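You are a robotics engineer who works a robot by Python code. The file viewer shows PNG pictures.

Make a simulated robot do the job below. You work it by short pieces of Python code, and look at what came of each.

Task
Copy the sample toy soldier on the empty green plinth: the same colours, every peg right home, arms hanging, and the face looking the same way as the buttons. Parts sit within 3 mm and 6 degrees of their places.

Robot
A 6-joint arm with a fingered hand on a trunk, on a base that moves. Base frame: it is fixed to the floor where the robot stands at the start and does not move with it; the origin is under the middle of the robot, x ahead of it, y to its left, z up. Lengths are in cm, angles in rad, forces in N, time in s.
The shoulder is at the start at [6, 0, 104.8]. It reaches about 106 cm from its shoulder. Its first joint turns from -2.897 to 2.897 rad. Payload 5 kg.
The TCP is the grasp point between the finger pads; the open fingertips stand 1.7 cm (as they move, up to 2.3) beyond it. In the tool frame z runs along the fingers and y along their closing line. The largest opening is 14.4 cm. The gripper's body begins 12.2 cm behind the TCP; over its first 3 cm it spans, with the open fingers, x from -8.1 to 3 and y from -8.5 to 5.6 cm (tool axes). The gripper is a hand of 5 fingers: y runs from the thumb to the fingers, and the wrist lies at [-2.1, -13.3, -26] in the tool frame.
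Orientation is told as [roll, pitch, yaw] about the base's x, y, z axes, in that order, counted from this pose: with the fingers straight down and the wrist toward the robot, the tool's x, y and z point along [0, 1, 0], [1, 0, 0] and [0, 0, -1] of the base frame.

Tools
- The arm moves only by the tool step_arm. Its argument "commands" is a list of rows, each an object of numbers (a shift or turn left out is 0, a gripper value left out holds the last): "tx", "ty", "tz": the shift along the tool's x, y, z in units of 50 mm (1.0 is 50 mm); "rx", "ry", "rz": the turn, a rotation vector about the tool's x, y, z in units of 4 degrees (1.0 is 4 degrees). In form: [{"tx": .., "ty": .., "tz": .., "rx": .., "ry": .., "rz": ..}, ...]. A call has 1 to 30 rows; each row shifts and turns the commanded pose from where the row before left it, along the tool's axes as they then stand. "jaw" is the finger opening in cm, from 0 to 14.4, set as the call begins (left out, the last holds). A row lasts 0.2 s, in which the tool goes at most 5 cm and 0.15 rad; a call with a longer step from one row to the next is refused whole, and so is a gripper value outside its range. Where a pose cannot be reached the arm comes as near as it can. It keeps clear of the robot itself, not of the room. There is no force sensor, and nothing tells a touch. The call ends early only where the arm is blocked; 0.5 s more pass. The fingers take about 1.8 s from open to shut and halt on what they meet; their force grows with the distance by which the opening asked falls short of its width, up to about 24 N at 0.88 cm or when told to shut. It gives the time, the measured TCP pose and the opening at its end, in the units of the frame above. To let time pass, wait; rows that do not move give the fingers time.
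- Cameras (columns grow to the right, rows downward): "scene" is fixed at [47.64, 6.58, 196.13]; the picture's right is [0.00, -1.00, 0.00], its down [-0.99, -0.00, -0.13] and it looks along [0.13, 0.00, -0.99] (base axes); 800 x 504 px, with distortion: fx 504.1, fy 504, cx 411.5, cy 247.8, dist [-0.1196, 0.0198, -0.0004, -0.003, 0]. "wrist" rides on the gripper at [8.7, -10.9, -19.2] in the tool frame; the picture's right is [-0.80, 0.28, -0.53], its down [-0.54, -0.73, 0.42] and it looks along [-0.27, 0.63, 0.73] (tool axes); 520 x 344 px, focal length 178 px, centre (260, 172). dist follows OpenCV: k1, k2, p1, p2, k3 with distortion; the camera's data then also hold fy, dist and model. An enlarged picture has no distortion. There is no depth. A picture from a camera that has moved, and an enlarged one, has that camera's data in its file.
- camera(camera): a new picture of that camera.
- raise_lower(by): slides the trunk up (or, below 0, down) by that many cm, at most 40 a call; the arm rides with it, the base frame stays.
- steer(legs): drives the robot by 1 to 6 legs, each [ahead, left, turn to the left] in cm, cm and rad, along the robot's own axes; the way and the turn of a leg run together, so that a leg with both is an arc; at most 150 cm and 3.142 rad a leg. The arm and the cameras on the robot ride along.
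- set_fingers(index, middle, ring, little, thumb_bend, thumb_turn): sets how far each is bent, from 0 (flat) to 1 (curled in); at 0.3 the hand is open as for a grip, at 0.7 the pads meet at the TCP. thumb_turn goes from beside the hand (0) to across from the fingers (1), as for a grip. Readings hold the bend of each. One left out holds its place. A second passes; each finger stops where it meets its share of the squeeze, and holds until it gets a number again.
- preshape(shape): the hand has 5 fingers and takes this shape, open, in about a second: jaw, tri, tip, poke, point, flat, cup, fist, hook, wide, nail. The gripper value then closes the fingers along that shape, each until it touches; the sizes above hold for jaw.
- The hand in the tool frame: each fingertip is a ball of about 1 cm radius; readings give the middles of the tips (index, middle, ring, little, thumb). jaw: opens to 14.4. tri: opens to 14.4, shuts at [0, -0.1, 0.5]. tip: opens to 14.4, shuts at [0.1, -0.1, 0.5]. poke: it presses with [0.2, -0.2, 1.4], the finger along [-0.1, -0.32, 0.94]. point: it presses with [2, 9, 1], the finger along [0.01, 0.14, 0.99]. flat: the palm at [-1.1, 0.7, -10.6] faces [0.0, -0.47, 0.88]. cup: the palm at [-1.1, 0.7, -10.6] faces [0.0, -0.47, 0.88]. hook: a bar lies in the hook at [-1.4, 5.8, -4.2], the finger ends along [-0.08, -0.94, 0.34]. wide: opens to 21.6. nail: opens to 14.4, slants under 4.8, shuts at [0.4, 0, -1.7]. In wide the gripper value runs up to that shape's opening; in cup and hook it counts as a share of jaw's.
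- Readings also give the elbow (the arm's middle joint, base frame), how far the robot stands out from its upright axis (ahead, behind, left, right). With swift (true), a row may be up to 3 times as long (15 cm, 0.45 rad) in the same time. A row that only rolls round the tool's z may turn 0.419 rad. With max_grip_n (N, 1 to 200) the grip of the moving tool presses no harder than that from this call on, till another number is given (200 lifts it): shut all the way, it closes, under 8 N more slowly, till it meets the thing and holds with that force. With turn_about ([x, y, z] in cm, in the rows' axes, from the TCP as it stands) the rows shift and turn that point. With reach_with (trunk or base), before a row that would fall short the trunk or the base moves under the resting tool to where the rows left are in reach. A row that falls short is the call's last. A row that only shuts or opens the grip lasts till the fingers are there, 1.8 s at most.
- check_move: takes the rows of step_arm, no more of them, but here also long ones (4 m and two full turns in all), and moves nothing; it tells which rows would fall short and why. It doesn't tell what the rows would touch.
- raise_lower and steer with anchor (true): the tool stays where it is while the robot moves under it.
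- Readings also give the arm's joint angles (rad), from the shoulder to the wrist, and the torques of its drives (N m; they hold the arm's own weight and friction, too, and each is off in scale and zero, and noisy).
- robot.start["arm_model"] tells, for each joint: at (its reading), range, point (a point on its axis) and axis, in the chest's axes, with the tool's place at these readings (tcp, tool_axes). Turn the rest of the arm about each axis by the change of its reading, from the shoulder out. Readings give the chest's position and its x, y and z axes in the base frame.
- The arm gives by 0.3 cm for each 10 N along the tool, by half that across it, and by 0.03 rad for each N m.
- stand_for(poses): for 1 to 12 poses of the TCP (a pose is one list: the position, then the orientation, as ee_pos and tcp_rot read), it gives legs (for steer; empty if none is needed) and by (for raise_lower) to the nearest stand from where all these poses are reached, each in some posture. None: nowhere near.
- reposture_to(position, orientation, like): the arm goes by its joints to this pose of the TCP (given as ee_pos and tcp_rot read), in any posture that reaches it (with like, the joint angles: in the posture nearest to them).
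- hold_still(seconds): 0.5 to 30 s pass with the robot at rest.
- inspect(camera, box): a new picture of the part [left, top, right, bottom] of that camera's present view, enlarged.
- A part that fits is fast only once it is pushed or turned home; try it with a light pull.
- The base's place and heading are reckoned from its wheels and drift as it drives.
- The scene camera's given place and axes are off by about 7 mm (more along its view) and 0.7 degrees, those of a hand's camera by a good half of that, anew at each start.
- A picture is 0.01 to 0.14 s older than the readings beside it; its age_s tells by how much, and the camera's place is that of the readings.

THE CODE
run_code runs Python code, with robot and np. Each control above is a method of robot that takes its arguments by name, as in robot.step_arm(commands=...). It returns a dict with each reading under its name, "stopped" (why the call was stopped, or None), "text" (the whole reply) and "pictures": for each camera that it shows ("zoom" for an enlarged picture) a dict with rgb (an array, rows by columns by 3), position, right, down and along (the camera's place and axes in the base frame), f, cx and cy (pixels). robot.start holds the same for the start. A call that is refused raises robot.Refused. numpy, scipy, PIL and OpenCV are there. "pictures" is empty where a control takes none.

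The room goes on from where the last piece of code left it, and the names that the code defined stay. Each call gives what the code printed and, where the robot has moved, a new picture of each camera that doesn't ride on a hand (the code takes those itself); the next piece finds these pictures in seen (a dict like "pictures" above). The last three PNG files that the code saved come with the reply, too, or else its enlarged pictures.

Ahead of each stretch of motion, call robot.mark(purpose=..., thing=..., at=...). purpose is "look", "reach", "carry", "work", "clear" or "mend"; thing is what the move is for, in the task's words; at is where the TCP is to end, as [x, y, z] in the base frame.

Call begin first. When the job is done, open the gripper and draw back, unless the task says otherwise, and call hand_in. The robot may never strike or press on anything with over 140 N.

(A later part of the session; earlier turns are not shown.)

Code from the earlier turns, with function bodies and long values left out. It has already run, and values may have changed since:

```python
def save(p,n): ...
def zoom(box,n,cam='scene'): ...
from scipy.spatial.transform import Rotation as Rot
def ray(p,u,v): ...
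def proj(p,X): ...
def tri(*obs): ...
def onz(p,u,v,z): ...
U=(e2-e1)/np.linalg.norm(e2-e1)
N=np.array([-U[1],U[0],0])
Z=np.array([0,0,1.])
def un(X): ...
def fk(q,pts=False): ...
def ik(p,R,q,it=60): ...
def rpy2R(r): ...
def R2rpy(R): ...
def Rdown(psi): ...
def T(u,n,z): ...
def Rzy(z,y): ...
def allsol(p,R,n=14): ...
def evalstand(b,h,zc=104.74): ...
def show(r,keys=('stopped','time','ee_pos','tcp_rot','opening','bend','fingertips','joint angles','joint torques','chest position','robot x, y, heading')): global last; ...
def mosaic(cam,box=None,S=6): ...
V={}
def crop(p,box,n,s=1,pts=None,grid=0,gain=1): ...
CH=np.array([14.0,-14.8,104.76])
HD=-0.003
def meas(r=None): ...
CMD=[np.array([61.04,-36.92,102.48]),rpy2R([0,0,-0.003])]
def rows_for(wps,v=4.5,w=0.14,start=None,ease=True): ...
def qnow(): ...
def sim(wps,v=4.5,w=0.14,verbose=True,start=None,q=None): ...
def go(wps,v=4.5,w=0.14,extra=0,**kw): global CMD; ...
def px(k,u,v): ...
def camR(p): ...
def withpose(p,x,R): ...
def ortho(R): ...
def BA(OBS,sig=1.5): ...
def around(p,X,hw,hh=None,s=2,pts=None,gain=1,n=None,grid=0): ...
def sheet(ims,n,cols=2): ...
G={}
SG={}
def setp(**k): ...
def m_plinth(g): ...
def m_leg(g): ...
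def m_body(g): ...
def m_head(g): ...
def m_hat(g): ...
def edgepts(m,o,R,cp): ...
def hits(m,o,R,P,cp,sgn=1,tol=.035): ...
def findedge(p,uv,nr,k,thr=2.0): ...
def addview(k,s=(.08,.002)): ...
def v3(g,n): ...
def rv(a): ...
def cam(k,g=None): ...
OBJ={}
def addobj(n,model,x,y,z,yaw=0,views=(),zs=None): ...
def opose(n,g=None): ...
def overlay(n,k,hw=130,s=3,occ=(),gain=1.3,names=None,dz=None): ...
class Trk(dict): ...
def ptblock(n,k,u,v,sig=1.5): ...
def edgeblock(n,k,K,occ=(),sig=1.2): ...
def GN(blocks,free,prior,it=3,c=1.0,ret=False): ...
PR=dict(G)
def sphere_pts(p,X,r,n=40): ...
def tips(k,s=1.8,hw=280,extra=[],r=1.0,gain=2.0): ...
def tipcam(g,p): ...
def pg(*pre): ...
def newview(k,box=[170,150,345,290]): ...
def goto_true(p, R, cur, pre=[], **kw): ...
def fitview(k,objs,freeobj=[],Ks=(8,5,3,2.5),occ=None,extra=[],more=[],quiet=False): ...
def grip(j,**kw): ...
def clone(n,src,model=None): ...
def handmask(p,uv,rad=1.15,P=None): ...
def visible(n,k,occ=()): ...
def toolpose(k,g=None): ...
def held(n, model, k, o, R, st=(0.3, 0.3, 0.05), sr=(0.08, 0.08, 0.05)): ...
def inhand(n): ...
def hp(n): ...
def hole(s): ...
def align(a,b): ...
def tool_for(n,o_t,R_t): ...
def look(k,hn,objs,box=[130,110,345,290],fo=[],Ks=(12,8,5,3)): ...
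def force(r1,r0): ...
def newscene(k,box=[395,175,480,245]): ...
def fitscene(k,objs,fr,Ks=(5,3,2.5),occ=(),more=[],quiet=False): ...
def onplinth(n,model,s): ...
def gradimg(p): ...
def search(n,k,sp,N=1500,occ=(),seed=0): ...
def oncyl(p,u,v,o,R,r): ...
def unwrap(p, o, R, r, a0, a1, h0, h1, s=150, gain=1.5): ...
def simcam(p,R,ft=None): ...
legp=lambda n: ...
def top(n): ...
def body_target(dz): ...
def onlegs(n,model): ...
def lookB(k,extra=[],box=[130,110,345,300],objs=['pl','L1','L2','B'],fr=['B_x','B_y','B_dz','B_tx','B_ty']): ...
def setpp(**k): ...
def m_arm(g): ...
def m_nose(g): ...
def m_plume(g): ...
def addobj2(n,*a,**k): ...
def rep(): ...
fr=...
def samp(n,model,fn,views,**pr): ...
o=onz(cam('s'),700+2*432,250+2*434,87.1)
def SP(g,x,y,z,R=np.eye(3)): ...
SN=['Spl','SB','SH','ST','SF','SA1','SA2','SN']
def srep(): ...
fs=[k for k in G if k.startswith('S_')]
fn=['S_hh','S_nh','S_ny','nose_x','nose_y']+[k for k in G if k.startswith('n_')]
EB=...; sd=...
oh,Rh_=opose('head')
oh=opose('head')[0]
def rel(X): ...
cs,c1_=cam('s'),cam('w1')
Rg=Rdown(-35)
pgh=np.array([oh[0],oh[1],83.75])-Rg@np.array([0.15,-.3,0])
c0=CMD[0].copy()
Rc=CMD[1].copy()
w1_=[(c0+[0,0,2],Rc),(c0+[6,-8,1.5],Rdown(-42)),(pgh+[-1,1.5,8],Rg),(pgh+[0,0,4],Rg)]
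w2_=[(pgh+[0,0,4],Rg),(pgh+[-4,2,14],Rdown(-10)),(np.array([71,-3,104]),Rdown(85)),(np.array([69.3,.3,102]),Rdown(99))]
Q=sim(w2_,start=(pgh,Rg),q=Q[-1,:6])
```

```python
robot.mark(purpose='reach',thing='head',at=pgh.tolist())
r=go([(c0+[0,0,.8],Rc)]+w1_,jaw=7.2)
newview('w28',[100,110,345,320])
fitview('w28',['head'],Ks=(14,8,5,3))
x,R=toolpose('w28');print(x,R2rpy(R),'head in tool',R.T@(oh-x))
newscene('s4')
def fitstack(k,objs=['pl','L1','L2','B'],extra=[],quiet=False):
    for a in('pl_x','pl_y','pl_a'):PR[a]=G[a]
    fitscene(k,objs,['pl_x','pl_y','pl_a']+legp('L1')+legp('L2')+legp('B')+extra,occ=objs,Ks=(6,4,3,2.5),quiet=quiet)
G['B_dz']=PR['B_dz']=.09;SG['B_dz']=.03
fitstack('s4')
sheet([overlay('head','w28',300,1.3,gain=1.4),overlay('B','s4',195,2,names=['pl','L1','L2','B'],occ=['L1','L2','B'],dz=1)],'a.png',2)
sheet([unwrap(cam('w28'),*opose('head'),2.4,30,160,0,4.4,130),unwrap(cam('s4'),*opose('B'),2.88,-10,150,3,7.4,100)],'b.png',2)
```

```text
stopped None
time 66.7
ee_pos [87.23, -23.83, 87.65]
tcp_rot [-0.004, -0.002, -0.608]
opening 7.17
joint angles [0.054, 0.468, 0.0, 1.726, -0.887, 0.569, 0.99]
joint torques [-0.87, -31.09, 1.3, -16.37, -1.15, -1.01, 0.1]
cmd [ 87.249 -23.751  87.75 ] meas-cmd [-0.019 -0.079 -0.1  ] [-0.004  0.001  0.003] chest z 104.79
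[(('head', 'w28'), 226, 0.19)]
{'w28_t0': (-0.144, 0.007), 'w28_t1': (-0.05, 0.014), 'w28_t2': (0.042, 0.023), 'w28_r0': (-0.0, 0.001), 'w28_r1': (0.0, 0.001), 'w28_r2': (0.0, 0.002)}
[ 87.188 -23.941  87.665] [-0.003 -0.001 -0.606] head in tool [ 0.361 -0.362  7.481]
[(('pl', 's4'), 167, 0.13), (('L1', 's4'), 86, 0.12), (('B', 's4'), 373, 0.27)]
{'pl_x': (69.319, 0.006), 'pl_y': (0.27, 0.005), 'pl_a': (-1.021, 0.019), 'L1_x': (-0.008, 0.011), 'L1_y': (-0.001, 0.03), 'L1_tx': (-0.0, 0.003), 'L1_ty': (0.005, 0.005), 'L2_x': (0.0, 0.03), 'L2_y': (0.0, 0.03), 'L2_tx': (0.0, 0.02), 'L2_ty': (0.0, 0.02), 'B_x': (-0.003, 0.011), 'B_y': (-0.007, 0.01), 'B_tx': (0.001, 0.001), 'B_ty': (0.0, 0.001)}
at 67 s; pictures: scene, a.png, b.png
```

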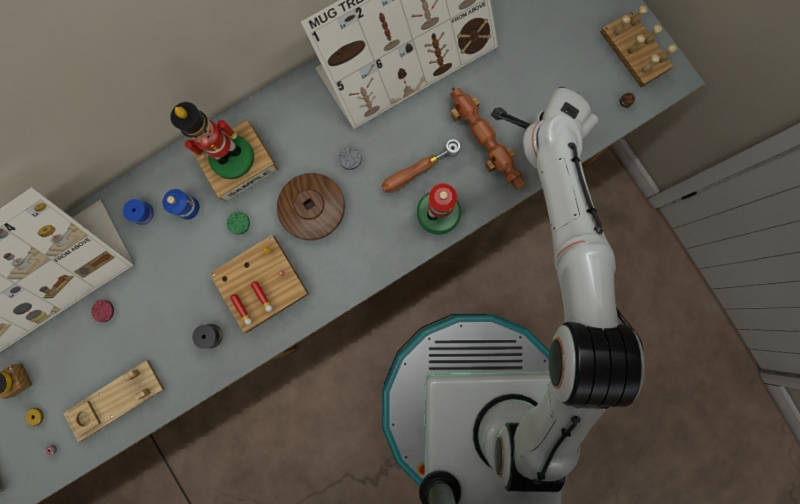

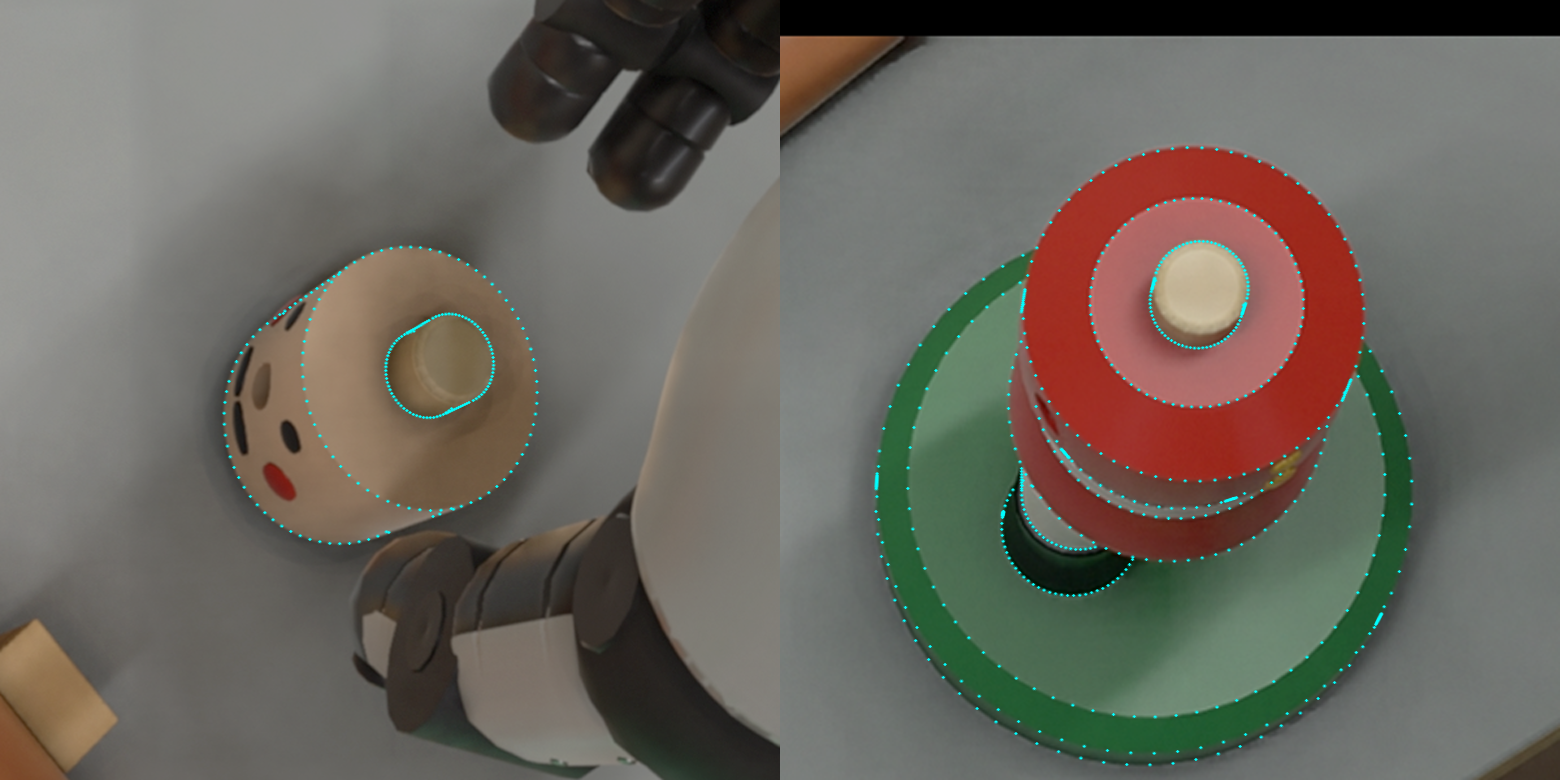

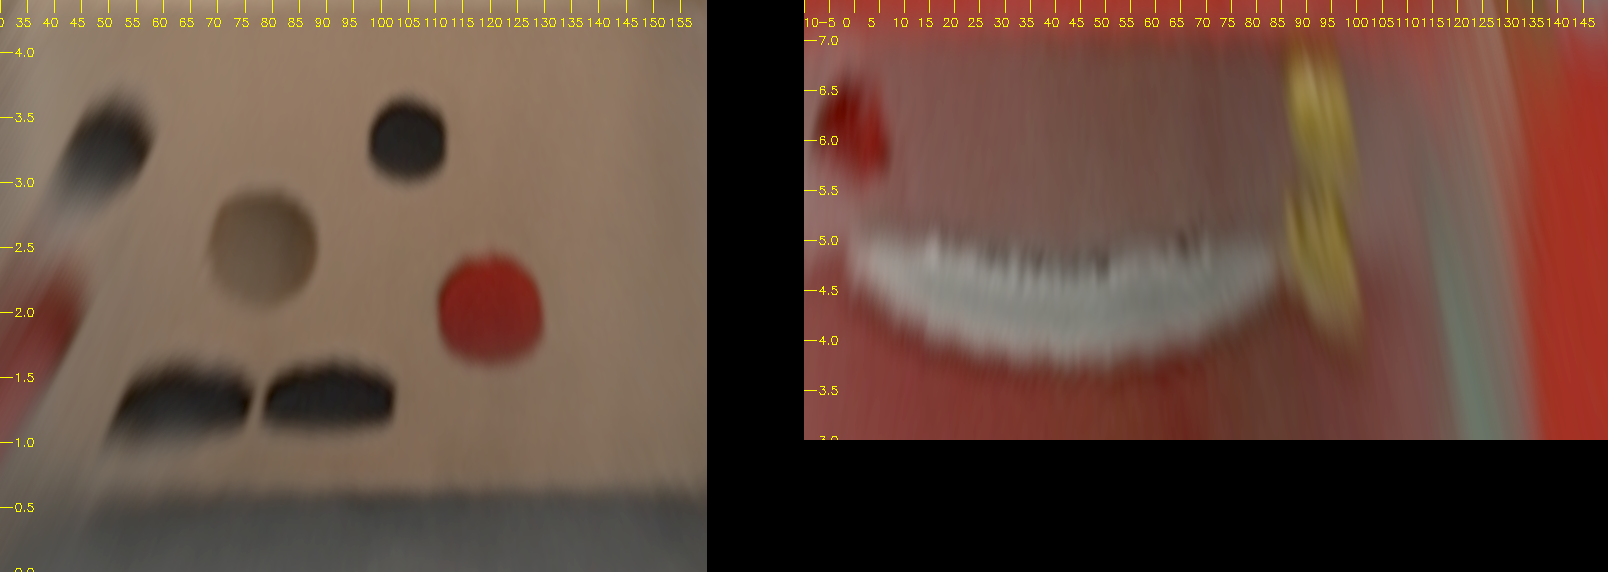

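```python
G['B_a']=PR['B_a']=np.radians(2)
r=goto_true(pgh,Rg,toolpose('w28'),v=1.6)
r=grip(0,max_grip_n=12)
newview('w29');x,R=toolpose('w29');o,Ro=opose('head');held('HH',m_head,'w29',R.T@(o-x),R.T@rv([0,0,np.radians(78.2)]),st=(.3,.3,.15),sr=(.05,.05,1e-4))
search('HH','w29',{'HH_t0':.5,'HH_t1':.5,'HH_r0':.06,'HH_r1':.06},N=900)
fitview('w29',['HH'],hp('HH'));print(inhand('HH'),opose('HH'))
sheet([overlay('HH','w29',300,1.3,gain=1.4),unwrap(cam('w29'),*opose('HH'),2.4,-60,60,0,4.4,150)],'a.png',2)
```

```text
stopped None
time 68.5
ee_pos [87.25, -23.7, 83.89]
tcp_rot [0.002, 0.005, -0.618]
opening 7.17
joint angles [0.054, 0.525, 0.0, 1.742, -0.958, 0.513, 1.114]
joint torques [-0.22, -30.58, 1.51, -15.93, -1.02, -0.83, -0.02]
cmd [ 87.309 -23.561  83.835] meas-cmd [-0.059 -0.139  0.055] [ 0.002  0.004 -0.002] chest z 104.79
stopped None
time 70.8
ee_pos [87.23, -23.7, 83.84]
tcp_rot [0.0, 0.008, -0.617]
opening 4.03
bend [0.59, 0.61, 0.99, 1.0, 0.58, 1.0]
fingertips [[1.13, 2.99, 0.51], [-1.19, 2.7, 0.52], [-3.51, -0.98, -8.63], [-5.1, -0.91, -9.53], [0.0, -3.19, 0.38]]
joint torques [-0.32, -31.66, 1.41, -16.03, -1.02, -1.0, 0.04]
search 2.2421391068651952 [ 0.347 -0.148  0.002  0.017]
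[(('HH', 'w29'), 185, 0.21)]
{'w29_t0': (0.0, 0.08), 'w29_t1': (0.0, 0.08), 'w29_t2': (0.0, 0.08), 'w29_r0': (-0.0, 0.002), 'w29_r1': (0.0, 0.002), 'w29_r2': (-0.0, 0.002), 'HH_t0': (0.349, 0.011), 'HH_t1': (-0.213, 0.017), 'HH_t2': (3.687, 0.024), 'HH_r0': (0.003, 0.003), 'HH_r1': (0.008, 0.002), 'HH_r2': (0.0, 0.0)}
(array([ 0.349, -0.213,  3.687]), array([[ 0.918, -0.396, -0.007],
       [-0.396, -0.918, -0.005],
       [-0.004,  0.008, -1.   ]])) (array([ 87.154, -23.259,  80.291]), array([[ 0.205, -0.979, -0.002],
       [ 0.979,  0.205, -0.009],
       [ 0.009, -0.   ,  1.   ]]))
at 71 s; pictures: scene, a.png
```

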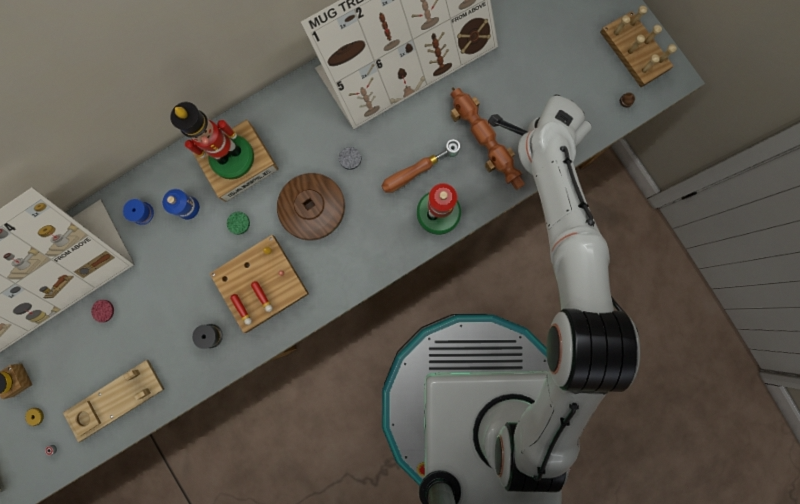

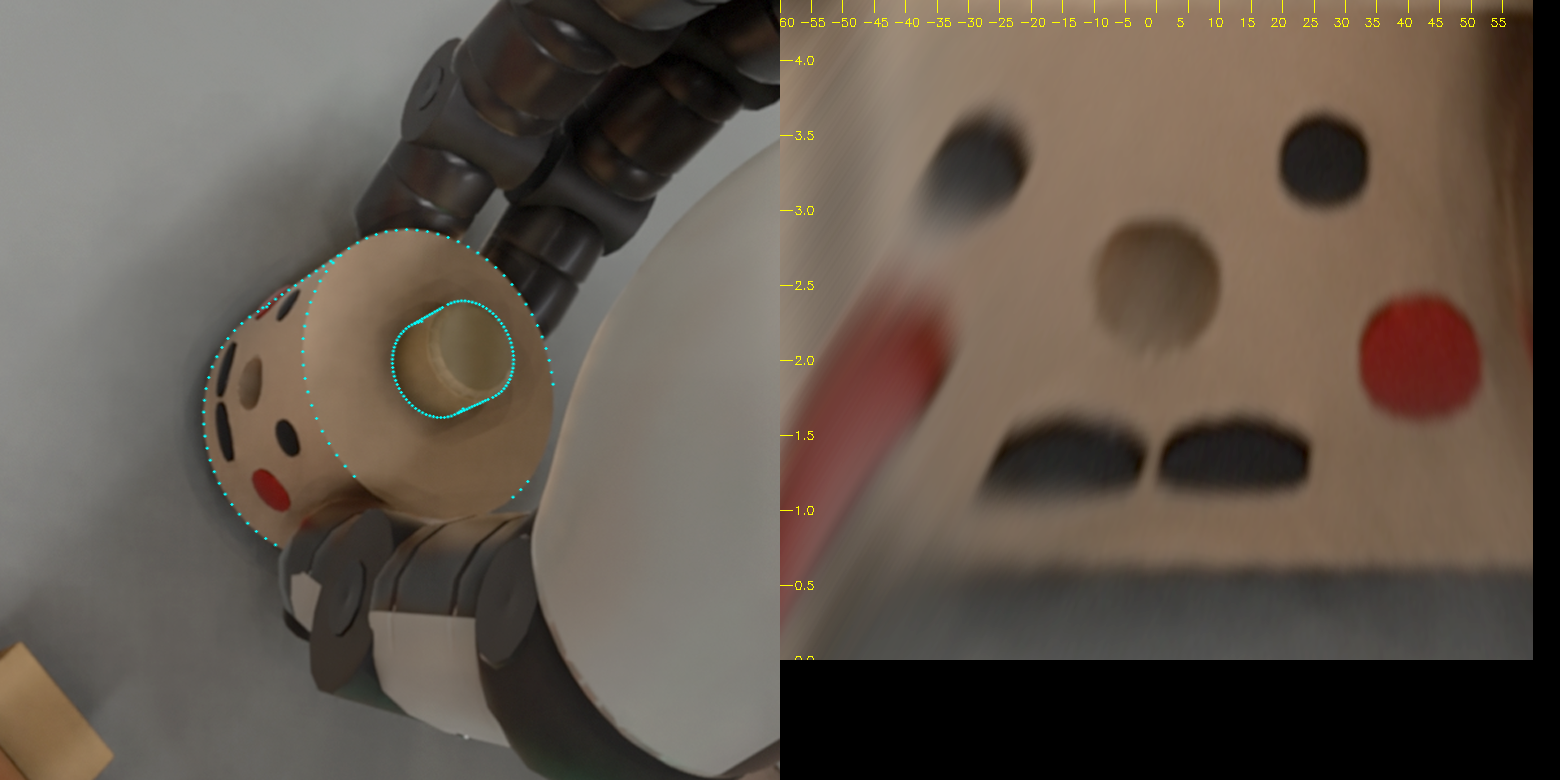

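```python
def head_target(dz):
    o,R=opose('B');return o+R[:,2]*G['b_h']+[0,0,dz],rv([0,0,np.arctan2(R[1,0],R[0,0])+np.pi/2-np.radians(.5)])
p1,R1=tool_for('HH',*head_target(2.1));print(p1,R2rpy(R1))
robot.mark(purpose='carry',thing='head',at=(p1-[0,0,2.1]).tolist())
c0=CMD[0].copy();Rc=CMD[1].copy()
wps=[(c0+[0,0,1.5],Rc),(c0+[0,0,5],Rc),(c0+[-4,3,14],Rdown(-10)),(p1+[1.5,-2.5,1.8],Rdown(88)),(p1,R1)]
sim(wps);print(robot.check_move(commands=rows_for(wps)[0])['text'])
r=go(wps);print(r['fingertips'])
SO=['pl','L1','L2','B']
o,Ro=look('w30','HH',SO,box=[110,110,345,300]);print(head_target(0)[0],np.degrees(np.arctan2(Ro[1,0],Ro[0,0])))
sheet([overlay('HH','w30',350,1.4,names=['HH']+SO,occ=['HH']+SO,gain=1.4,dz=-4)],'a.png',1)
sheet([unwrap(cam('w30'),*opose('HH'),2.4,-40,60,0,4.4,130),unwrap(cam('w30'),*opose('B'),2.88,65,115,4,7.4,200)],'b.png',2)
```

```text
[ 69.596   0.541 103.155] [-0.007  0.005  1.739]
rows 21 max err 0.00 max dq 0.28 min|q5| 0.52 end [-0.053  0.279  1.595  0.144  1.669 -2.356]
every row is in reach
fingertips at the last pose, as now bent (base frame): [[67.8, 3.2, 102.7], [70.2, 3.3, 102.8], [73.0, 0.1, 112.0], [74.6, 0.5, 112.8], [70.0, -2.7, 102.9]]
stopped None
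time 75.5
ee_pos [69.35, 0.57, 103.21]
tcp_rot [-0.003, 0.005, 1.739]
opening 4.04
joint angles [-0.052, 0.271, 0.0, 1.6, 0.141, 1.674, -2.356]
joint torques [0.13, -25.91, 1.29, -16.25, 2.34, 1.52, 0.08]
cmd [ 69.596   0.541 103.155] meas-cmd [-0.246  0.029  0.055] [-0.001  0.004 -0.   ] chest z 104.79
[[1.13, 2.99, 0.51], [-1.19, 2.7, 0.52], [-3.5, -0.69, -9.27], [-5.28, -0.73, -9.97], [0.0, -3.19, 0.38]]
[(('pl', 'w30'), 159, 0.21), (('L1', 'w30'), 34, 0.31), (('L2', 'w30'), 85, 0.14), (('B', 'w30'), 194, 0.44), (('HH', 'w30'), 184, 0.28)]
{'w30_t0': (-0.265, 0.009), 'w30_t1': (-0.068, 0.013), 'w30_t2': (0.018, 0.028), 'w30_r0': (-0.001, 0.001), 'w30_r1': (-0.001, 0.0), 'w30_r2': (0.001, 0.002), 'HH_t0': (0.355, 0.012), 'HH_t1': (-0.248, 0.018), 'HH_t2': (3.689, 0.024), 'HH_r0': (0.006, 0.003), 'HH_r1': (0.005, 0.002), 'HH_r2': (0.0, 0.0)}
tool [ 69.247   0.821 103.245] [-0.004  0.006  1.74 ] inhand [ 0.355 -0.248  3.689] [-0.004 -0.002 -1.   ]
obj [68.958  0.498 99.556] axis [-0.001  0.004  1.   ]
[69.316  0.258 97.367] -146.95355652085544
at 76 s; pictures: scene, a.png, b.png
```

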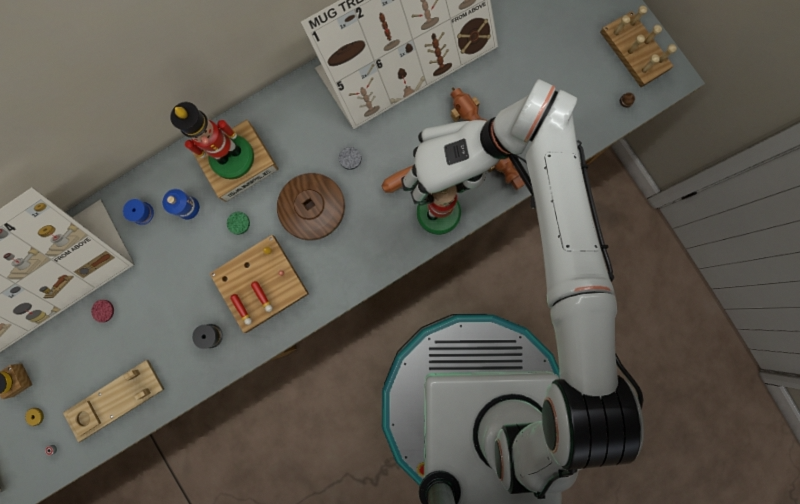

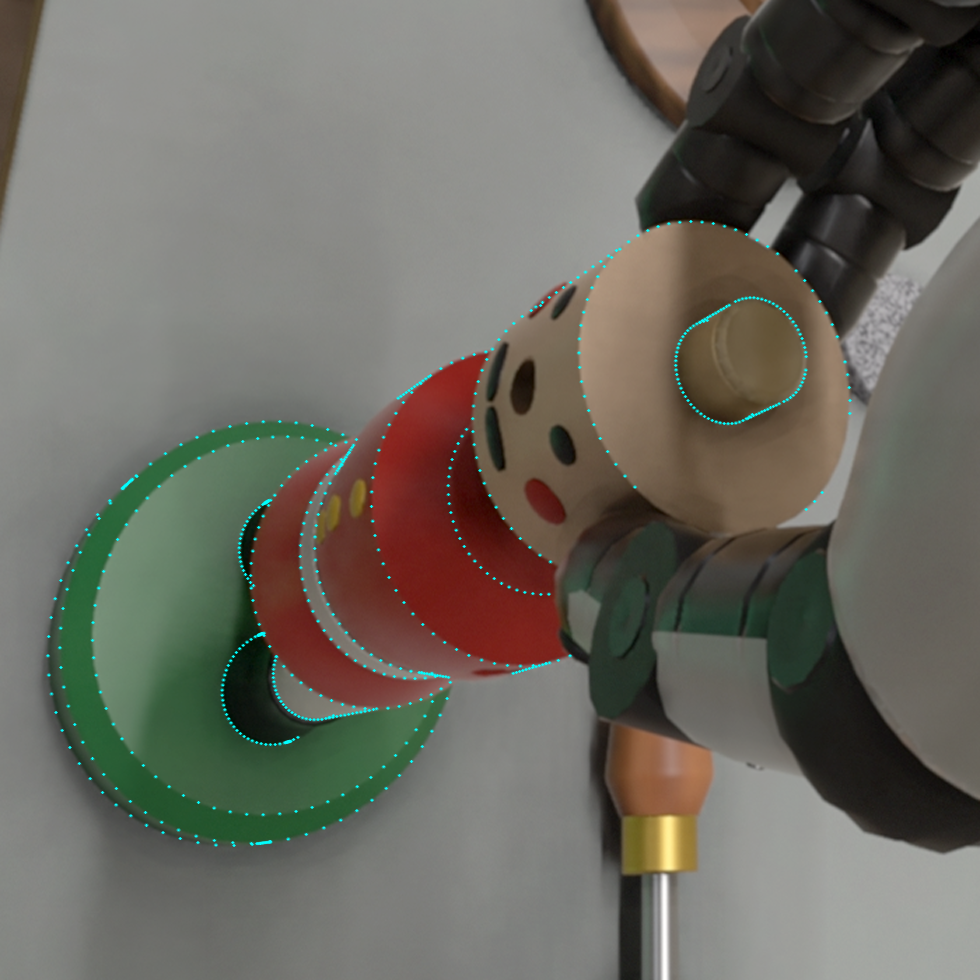

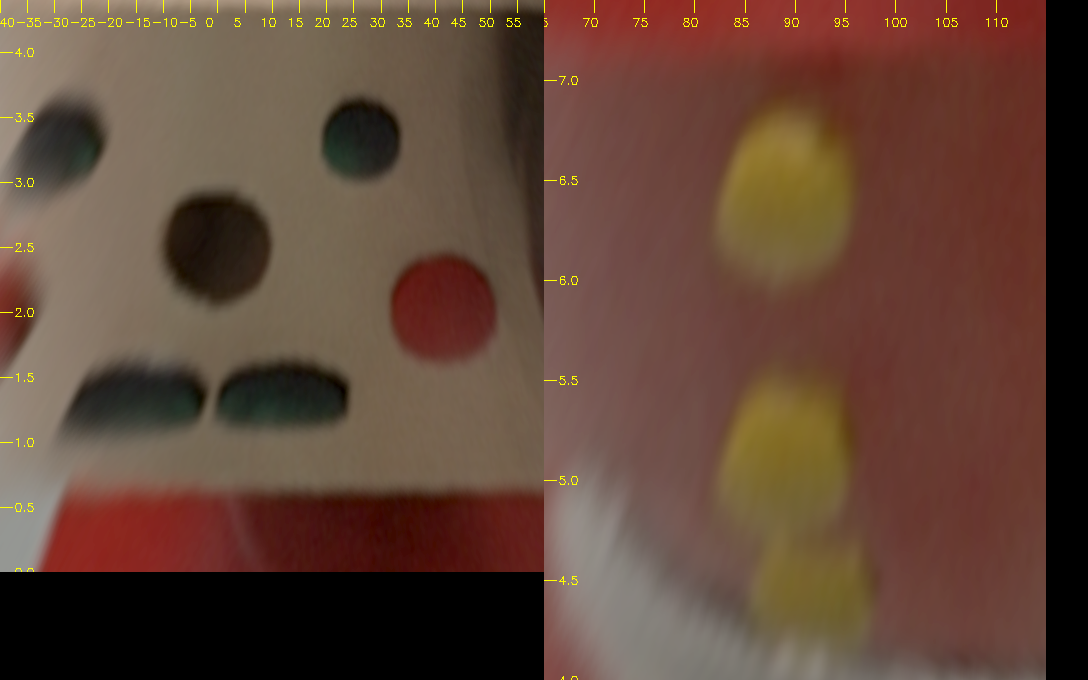

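```python
ot,Rt_=head_target(1.42)
p1,R1=tool_for('HH',ot,Rt_)
r=goto_true(p1,R1,toolpose('w30'),v=0.45,w=.04)
o,Ro=look('w31','HH',SO,box=[110,110,345,300]);print(head_target(0)[0],np.degrees(np.arctan2(Ro[1,0],Ro[0,0])))
newscene('s5',[400,160,480,240])
sheet([overlay('HH','w31',350,1.1,names=['HH']+SO,occ=['HH']+SO,gain=1.4,dz=-4),overlay('HH','s5',195,2,names=['HH']+SO,occ=['HH']+SO,gain=1.4,dz=-6)],'a.png',2)
```

```text
stopped None
time 76.3
ee_pos [69.74, 0.29, 102.49]
tcp_rot [-0.004, 0.008, 1.74]
opening 4.04
joint angles [-0.047, 0.283, 0.0, 1.602, 0.145, 1.662, -2.363]
joint torques [-0.25, -26.54, 1.0, -15.92, 2.3, 1.41, 0.06]
cmd [ 69.958   0.288 102.387] meas-cmd [-0.218  0.002  0.103] [-0.007  0.001  0.001] chest z 104.79
[(('pl', 'w31'), 159, 0.19), (('L1', 'w31'), 33, 0.33), (('L2', 'w31'), 93, 0.14), (('B', 'w31'), 200, 0.44), (('HH', 'w31'), 189, 0.26)]
{'w31_t0': (-0.151, 0.008), 'w31_t1': (0.168, 0.013), 'w31_t2': (0.048, 0.027), 'w31_r0': (-0.001, 0.001), 'w31_r1': (-0.001, 0.0), 'w31_r2': (0.0, 0.002), 'HH_t0': (0.366, 0.011), 'HH_t1': (-0.24, 0.018), 'HH_t2': (3.689, 0.023), 'HH_r0': (0.005, 0.003), 'HH_r1': (0.007, 0.002), 'HH_r2': (0.0, 0.0)}
tool [ 69.541   0.553 102.476] [-0.005  0.008  1.742] inhand [ 0.366 -0.24   3.689] [-0.006 -0.004 -1.   ]
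obj [69.243  0.228 98.788] axis [0.001 0.004 1.   ]
[69.316  0.258 97.367] -146.82715880297883
at 76 s; pictures: scene, a.png
```

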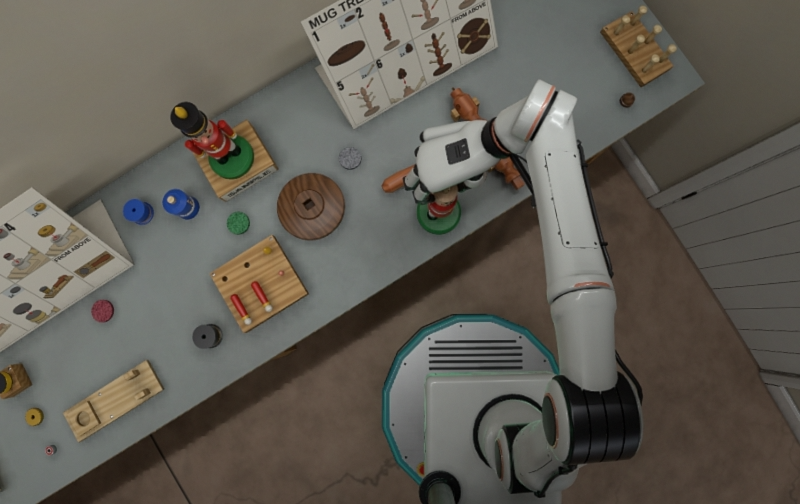

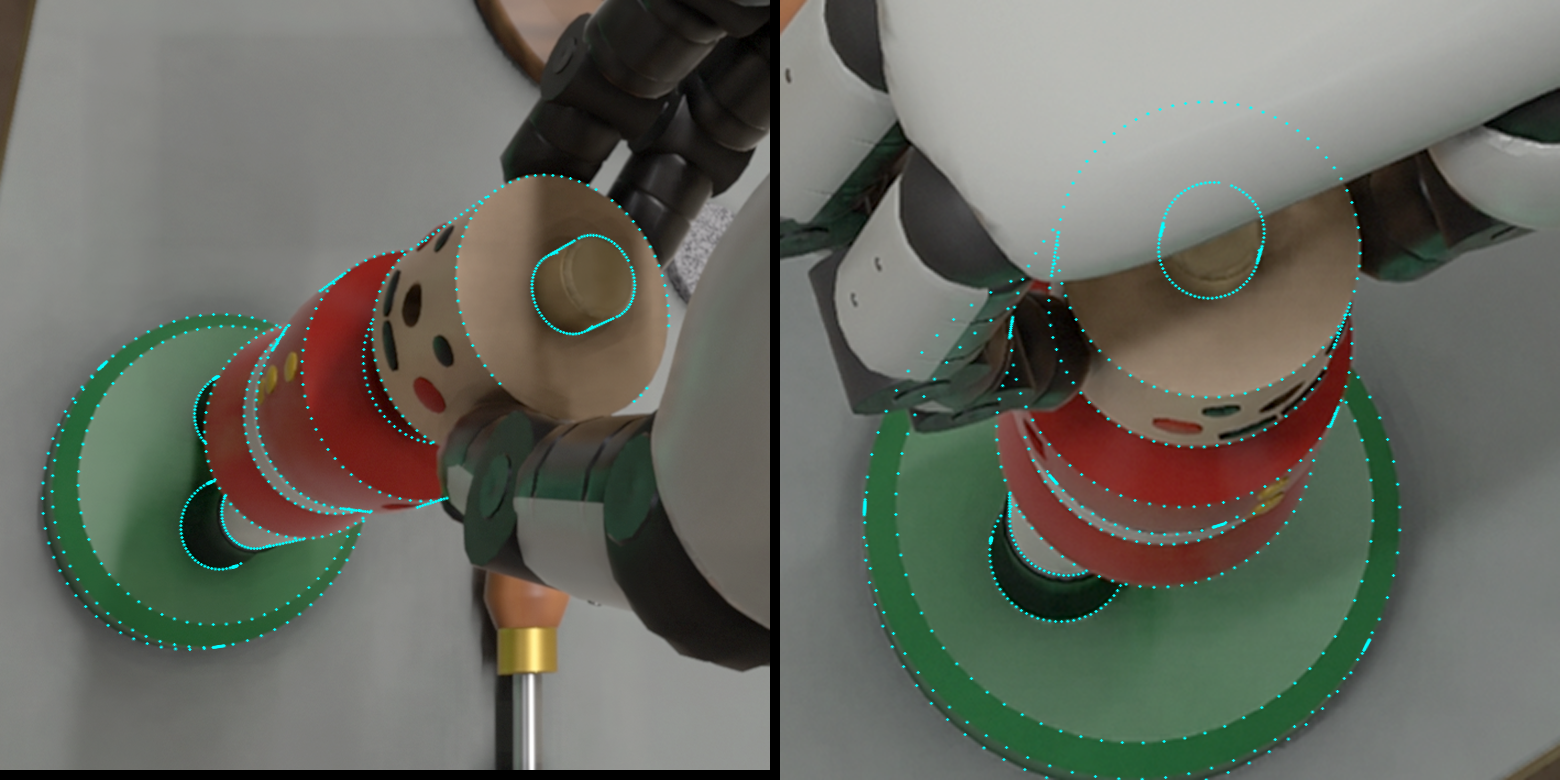

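```python
robot.mark(purpose='work',thing='head',at=[69.6,0.58,100.9])
c0=CMD[0].copy();Rc=CMD[1].copy();d=np.array([.07,.04,0])
r=go([(c0+d+[0,0,-.2],Rc),(c0+d+[0,0,-1.75],Rc)],v=.35);print(r['fingertips'])
o,Ro=look('w32','HH',SO,box=[110,110,345,300],fo=['B_x','B_y','B_tx','B_ty']);print(head_target(0)[0],np.degrees(np.arctan2(Ro[1,0],Ro[0,0])),force(V['w32']['read'],V['w31']['read']))
sheet([overlay('HH','w32',350,1.1,names=['HH']+SO,occ=['HH']+SO,gain=1.4,dz=-4),unwrap(cam('w32'),*opose('HH'),2.4,-40,60,0,4.4,130)],'a.png',2)
```

```text
stopped None
time 77.8
ee_pos [69.85, 0.32, 100.98]
tcp_rot [-0.005, 0.005, 1.74]
opening 4.05
joint angles [-0.047, 0.297, 0.0, 1.621, 0.166, 1.627, -2.37]
joint torques [0.41, -22.19, 1.72, -12.92, 1.43, 0.62, -0.19]
cmd [ 70.028   0.328 100.637] meas-cmd [-0.178 -0.008  0.343] [-0.004  0.001  0.001] chest z 104.8
[[1.13, 2.99, 0.51], [-1.19, 2.7, 0.52], [-3.5, -0.69, -9.27], [-5.28, -0.73, -9.97], [0.0, -3.19, 0.38]]
[(('pl', 'w32'), 157, 0.23), (('L1', 'w32'), 35, 0.17), (('L2', 'w32'), 97, 0.29), (('B', 'w32'), 176, 0.27), (('HH', 'w32'), 183, 0.24)]
{'w32_t0': (-0.219, 0.027), 'w32_t1': (0.058, 0.025), 'w32_t2': (0.009, 0.027), 'w32_r0': (-0.002, 0.001), 'w32_r1': (-0.001, 0.001), 'w32_r2': (0.0, 0.002), 'HH_t0': (0.379, 0.011), 'HH_t1': (-0.238, 0.017), 'HH_t2': (3.651, 0.024), 'HH_r0': (0.002, 0.003), 'HH_r1': (0.01, 0.002), 'HH_r2': (0.0, 0.0), 'B_x': (0.014, 0.012), 'B_y': (-0.019, 0.012), 'B_tx': (-0.006, 0.002), 'B_ty': (0.003, 0.002)}
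tool [ 69.664   0.601 101.067] [-0.006  0.008  1.74 ] inhand [ 0.379 -0.238  3.651] [-0.009 -0.006 -1.   ]
obj [69.358  0.277 97.416] axis [0.002 0.002 1.   ]
[69.355  0.3   97.367] -146.9259000461907 [-0.261  0.795  8.433]
at 78 s; pictures: scene, a.png
```

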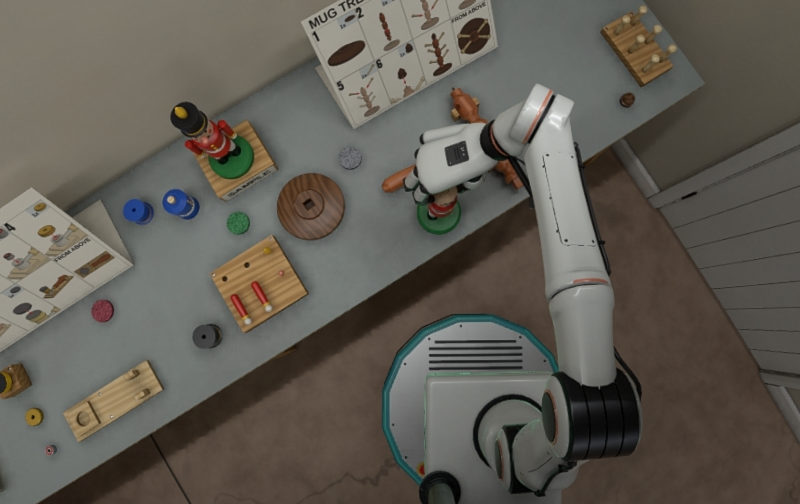

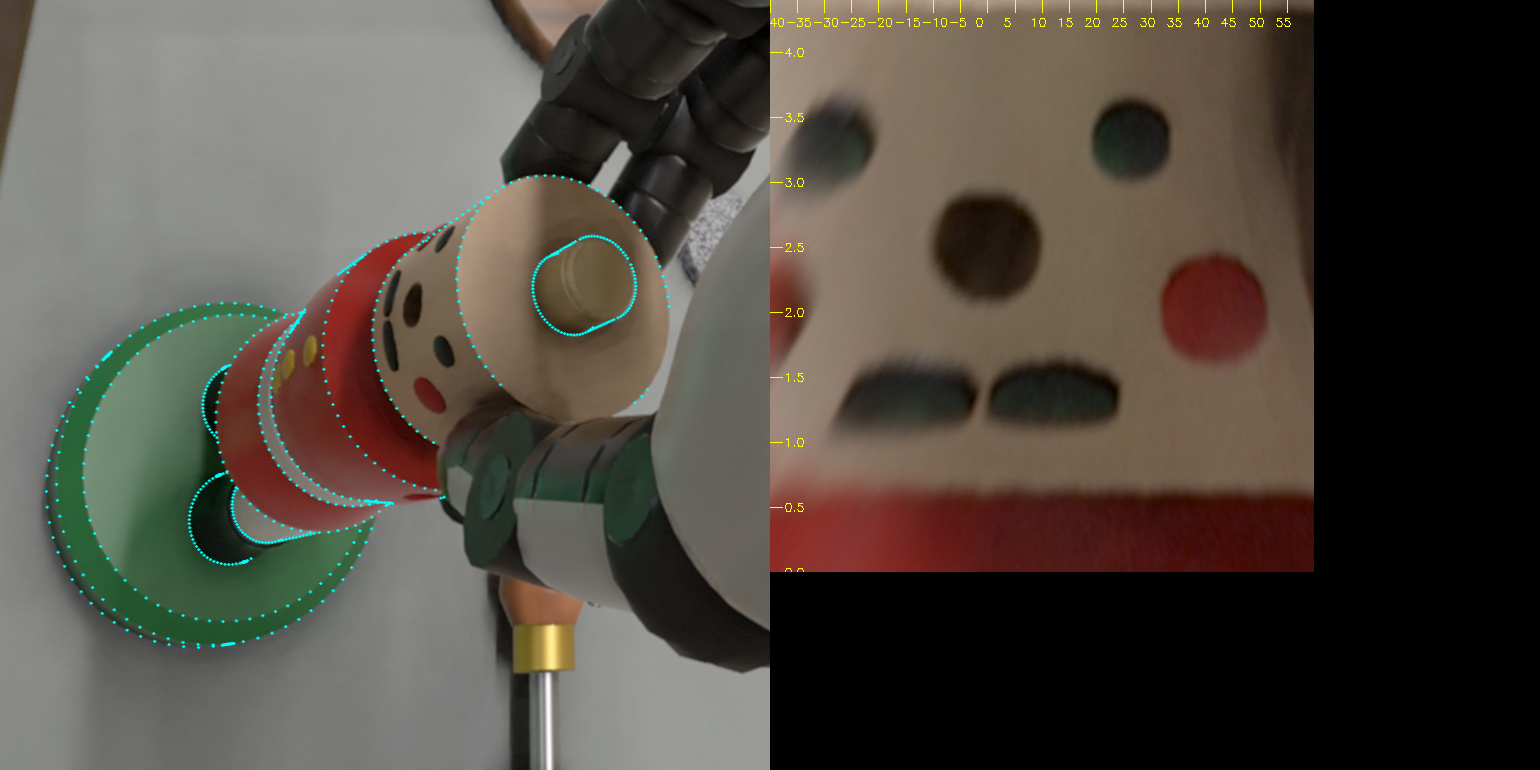

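```python
G['B_tx']=G['B_ty']=0.;G['B_x']=G['B_y']=0.
def onbody(n,model):
    def pose(g):
        o,R=opose('B',g);return o+R[:,2]*(g['b_h']+g[n+'_dz'])+np.array([g[n+'_x'],g[n+'_y'],0]),rv([g[n+'_tx'],g[n+'_ty'],0])@R@rv([0,0,np.pi/2+g[n+'_a']])
    OBJ[n]=dict(m=model,pose=pose,views=[])
    for a,sg in(('_x',.03),('_y',.03),('_dz',.05),('_tx',.005),('_ty',.005),('_a',.05)):G[n+a]=PR[n+a]=0.;SG[n+a]=sg
onbody('HD',m_head);G['HD_dz']=PR['HD_dz']=.02;G['HD_a']=np.radians(-.7)
SO=['pl','L1','L2','B','HD']
# hand as spheres in the tool frame
HS=np.array([[1.2,2,.5,1],[-1.2,2,.5,1],[0,-2,.4,1.1],[1.2,3.5,-2,1.3],[-1.2,3.5,-2,1.3],[0,-4,-2.5,1.5],[1.2,5,-5,1.5],[-1.2,5,-5,1.5],[0,-5.5,-6,2.2],[.5,4,-9,2.5],[-3,4,-9,2.5],[-6,3,-9,2.3],[-4,-1,-9,2],[0,-5,-10,3],[-2,0,-13,4.5],[-5.5,0,-13,2.8],[-2,-5,-16,4],[-2.1,-9,-20.5,4.3],[-2.1,-13.3,-26,6],[8.8,-11,-19.1,3],[4,-10,-20,1.8]])
def sdf(P):
    t=np.stack([P@U,P@N,P[:,2]],1);o={}
    def box(lo,hi):
        d=np.maximum(np.array(lo)-t,t-np.array(hi));return np.linalg.norm(np.maximum(d,0),axis=1)+np.minimum(d.max(1),0)
    def cyl(c,r,z1):
        d=np.stack([np.hypot(*(P[:,:2]-c[:2]).T)-r,P[:,2]-z1],1);return np.linalg.norm(np.maximum(d,0),axis=1)+np.minimum(d.max(1),0)
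    o['table']=box([-100,51,77],[105,110,80.2]);o['board']=box([-15.7,59,80],[1.3,75,82.8]);o['plume']=cyl(np.array([60.06,39.36]),.9,86.2)
    o['toy']=np.minimum(np.minimum(cyl(opose('pl')[0],2.9,TOYTOP),cyl(opose('pl')[0],5.2,82.4)),cyl(opose('pl')[0],TOYR,96.7));o['sample']=cyl(np.array([81.7,48.2]),5,114.5);o['sblock']=box([-4.6,88.4,80],[10.4,101.6,85.2])
    o['sign']=box([30.5,89,80],[72.6,106,107]);o['trunk']=box([54,54,80],[62,82,86.5]);o['mugbase']=cyl(np.array([71,30.]),7.8,83.5);o['hat']=cyl(np.array([40.6,53.3]),2.8,84.4);o['burner']=box([30,67,80],[49,72,83.5])
    o['robot']=cyl(CH,17,92)
    return o
TOYTOP=103;TOYR=2.9
def clear(P,Q,extra=None,skip=0):
    best={};Rb=Rot.from_euler('z',HD).as_matrix();ch=np.array([CH[0],CH[1],last['chest position'][2]])
    for i,((p,R),q) in enumerate(zip(P,Q)):
        if i<skip:continue
        S=HS if extra is None else np.vstack([HS,extra]);C_=p+S[:,:3]@R.T;r=S[:,3]
        J=fk(q[:6],True)[2]@Rb.T+ch;fa=J[2]+np.linspace(0,1,8)[:,None]*(J[4]-J[2]);C_=np.vstack([C_,fa]);r=np.r_[r,[5.5]*8]
        for n,d in sdf(C_).items():
            m=(d-r).min()
            if n not in best or m<best[n][0]:best[n]=(round(float(m),1),i,int((d-r).argmin()))
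    print({n:v for n,v in best.items() if v[0]<6})
def plan(wps,start=None,q=None,extra=None,v=4.5,w=.14,skip=0,chk=False):
    Q=sim(wps,v,w,start=start,q=q);rows,P=rows_for(wps,v,w,start);clear(P,Q,extra,skip)
    if chk:
        if len(rows)>30:rows=rows_for(wps,v*2,w*2,start)[0]
        print(robot.check_move(commands=rows)['text'])
    return Q
def jpose(q):
    Rb=Rot.from_euler('z',HD).as_matrix();x,R=fk(np.array(q));return Rb@x+np.array([CH[0],CH[1],last['chest position'][2]]),Rb@R
def jsol(p,R,n=20):
    Rb=Rot.from_euler('z',HD).as_matrix();return allsol(Rb.T@(p-np.array([CH[0],CH[1],last['chest position'][2]])),Rb.T@R,n)
oB,RB=opose('B');ub=-RB[:,0];nb=np.cross(Z,ub);print(ub,nb)
oL,RL=opose('aL');aL_=RL[:,2];uL=np.cross(aL_,Z)
oR,RR=opose('aR')
pB=oL-2.6*aL_+[0,0,.65];RpB=Rzy(-Z,-uL)
pA=oR-2.2*aL_+[0,0,.65];RpA=Rzy(-Z,uL)
iB=oB+[0,0,6.85-2.6]-ub*(3.85+.65+2.5);RiB=Rzy(ub,nb)
iA=oB+[0,0,6.85-2.2]+ub*(3.85+.65+2.5);RiA=Rzy(-ub,nb)
for nm,p,R in(('pickB',pB,RpB),('inB',iB,RiB),('pickA',pA,RpA),('inA',iA,RiA),('inB xup',iB,Rzy(ub,-nb)),('pickA of L',oL-2.2*aL_+[0,0,.65],RpA)):print(nm,p,[np.round(s,2).tolist() for s in jsol(p,R)])
QB=jsol(pB,RpB)[0]
Q=plan([(pB+[0,0,4],RpB),(iB-ub*4+[0,0,3],RiB),(iB,RiB)],start=(pB,RpB),q=QB,skip=2);print(Q)
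```

```text
[ 0.552 -0.834 -0.   ] [ 0.834  0.552 -0.   ]
pickB [47.42  45.539 84.303] [[-0.95, 0.69, 1.46, 0.52, 1.04, -1.95], [-0.95, 0.69, 1.46, -2.06, -1.04, 1.75]]
inB [65.454  6.107 93.645] [[-1.06, 0.56, 2.21, -2.31, 1.82, 0.64], [-1.06, 0.56, 2.21, 1.98, -1.82, -1.36]]
pickA [50.675 41.097 84.303] [[-1.25, 0.92, 1.07, -1.12, 1.95, 1.72]]
inA [73.183 -5.566 94.045] [[0.33, 0.97, 1.51, 0.6, 2.16, -1.68], [0.33, 0.97, 1.51, -1.04, -2.16, 2.97]]
inB xup [65.454  6.107 93.645] []
pickA of L [47.759 45.751 84.306] [[-1.31, 1.06, 0.8, -1.21, 2.15, 1.61], [-1.31, 1.06, 0.8, -2.86, -2.15, -0.04]]
rows 18 max err 0.00 max dq 0.40 min|q5| 0.49 end [-1.057  0.562  2.213 -2.309  1.823  0.636]
{'table': (3.0, 17, 19), 'board': (4.6, 2, 0), 'toy': (2.9, 17, 2)}
[[-0.947  0.638  1.442  0.461  1.106 -1.91   0.     0.063]
 [-0.961  0.528  1.578  0.422  0.938 -1.787  0.     0.168]
 [-0.981  0.431  1.695  0.342  0.781 -1.626  0.     0.161]
 [-1.007  0.348  1.796  0.197  0.643 -1.405  0.     0.22 ]
 [-1.038  0.28   1.884 -0.045  0.536 -1.101  0.     0.304]
 [-1.072  0.227  1.961 -0.397  0.485 -0.712  0.     0.389]
 [-1.108  0.19   2.026 -0.791  0.508 -0.314  0.001  0.398]
 [-1.143  0.17   2.08  -1.129  0.595 -0.003  0.     0.338]
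 [-1.174  0.167  2.125 -1.382  0.723  0.203  0.     0.252]
 [-1.2    0.179  2.16  -1.57   0.873  0.335  0.     0.188]
 [-1.218  0.207  2.186 -1.717  1.032  0.42   0.     0.159]
 [-1.226  0.249  2.202 -1.839  1.195  0.474  0.     0.163]
 [-1.223  0.303  2.208 -1.946  1.359  0.509  0.     0.164]
 [-1.208  0.366  2.205 -2.046  1.523  0.528  0.     0.164]
 [-1.181  0.436  2.192 -2.142  1.688  0.533  0.     0.164]
 [-1.141  0.511  2.169 -2.241  1.853  0.524  0.     0.166]
 [-1.1    0.535  2.193 -2.272  1.836  0.581  0.     0.058]
 [-1.057  0.562  2.213 -2.309  1.823  0.636  0.     0.055]]
at 78 s; pictures: none, as the robot has not moved
```

```python
robot.mark(purpose='clear',thing='head',at=[69.8,.4,106])
c0=CMD[0].copy();Rc=CMD[1].copy()
r=go([(c0+[0,0,.15],Rc),(c0+[0,0,.28],Rc),(c0+[0,0,.3],Rc),(c0+[0,0,2],Rc),(c0+[0,0,5.5],Rc)],jaw=6.6,ease=False) if False else go([(c0+[0,0,.15],Rc),(c0+[0,0,.28],Rc),(c0+[0,0,.3],Rc),(c0+[0,0,2],Rc),(c0+[0,0,5.5],Rc)],jaw=6.6)
RpB=Rzy(-Z,-uL)@rv([-.045,0,0]);cB=oL-2.6*aL_
pB=np.array([cB[0],cB[1],84.22])-RpB@np.array([0.05,-.17,0])*[1,1,0]
robot.mark(purpose='reach',thing='first arm',at=pB.tolist())
wps=[(CMD[0]+[-3,6,0],Rdown(102)),(pB+[1.5,-3,7.5],RpB),(pB+[0,0,3],RpB)]
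plan(wps,chk=True)
r=go(wps,jaw=3.7)
newview('w33',[60,110,345,344])
fitview('w33',['aL','aR'],Ks=(14,8,5,3))
x,R=toolpose('w33');print(x,R2rpy(R),'grip point in tool',R.T@(cB-x),R.T@aL_,r['fingertips'])
newscene('s6',[400,160,480,240]);fitstack('s6',SO)
sheet([overlay('aL','w33',400,1.0,names=['aL','aR'],gain=1.3),overlay('B','s6',200,2,names=SO,occ=SO,dz=2)],'a.png',2)
```

```text
stopped None
time 79.3
ee_pos [69.92, 0.4, 106.39]
tcp_rot [-0.008, 0.007, 1.74]
opening 6.54
joint angles [-0.047, 0.267, 0.0, 1.525, 0.096, 1.758, -2.351]
joint torques [-0.2, -25.44, 1.35, -16.22, 2.14, 1.57, 0.07]
cmd [ 70.028   0.328 106.137] meas-cmd [-0.108  0.072  0.253] [-0.005 -0.002  0.001] chest z 104.78
rows 14 max err 0.00 max dq 0.08 min|q5| 1.09 end [-0.932  0.651  1.466  0.54   1.09  -1.982]
{'table': (5.4, 13, 2), 'board': (2.8, 13, 2), 'toy': (1.6, 0, 2), 'hat': (4.8, 13, 0)}
every row is in reach
fingertips at the last pose, as now bent (base frame): [[43.8, 48.4, 86.9], [45.8, 49.9, 86.9], [50.8, 46.3, 95.4], [52.3, 47.1, 96.5], [49.5, 41.9, 86.7]]
stopped None
time 83.3
ee_pos [47.11, 45.59, 87.42]
tcp_rot [0.002, -0.047, 2.129]
opening 3.74
joint angles [-0.932, 0.632, 0.0, 1.489, 0.546, 1.087, -1.986]
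joint torques [0.69, -33.42, 1.13, -16.15, 1.92, 0.92, -0.02]
cmd [47.372 45.709 87.22 ] meas-cmd [-0.262 -0.119  0.2  ] [ 0.001  0.003 -0.001] chest z 104.75
[(('aL', 'w33'), 167, 0.68), (('aR', 'w33'), 203, 0.62)]
{'w33_t0': (-0.232, 0.006), 'w33_t1': (0.137, 0.007), 'w33_t2': (-0.221, 0.015), 'w33_r0': (0.003, 0.002), 'w33_r1': (0.002, 0.002), 'w33_r2': (0.003, 0.001)}
[46.881 45.783 87.375] [ 0.003 -0.05   2.134] grip point in tool [-0.338 -0.682  3.691] [-1.    -0.003 -0.01 ] [[1.17, 2.83, 0.47], [-1.18, 2.74, 0.51], [-3.47, -0.97, -7.9], [-5.14, -1.15, -8.81], [0.02, -2.91, 0.4]]
[(('pl', 's6'), 168, 0.12), (('L1', 's6'), 88, 0.08), (('B', 's6'), 178, 0.29), (('HD', 's6'), 233, 0.17)]
{'pl_x': (69.333, 0.006), 'pl_y': (0.271, 0.005), 'pl_a': (-1.019, 0.019), 'L1_x': (0.001, 0.011), 'L1_y': (-0.0, 0.03), 'L1_tx': (-0.0, 0.003), 'L1_ty': (0.004, 0.005), 'L2_x': (0.0, 0.03), 'L2_y': (0.0, 0.03), 'L2_tx': (0.0, 0.02), 'L2_ty': (0.0, 0.02), 'B_x': (0.015, 0.01), 'B_y': (-0.02, 0.009), 'B_tx': (0.004, 0.001), 'B_ty': (0.002, 0.001)}
at 83 s; pictures: scene, a.png
```

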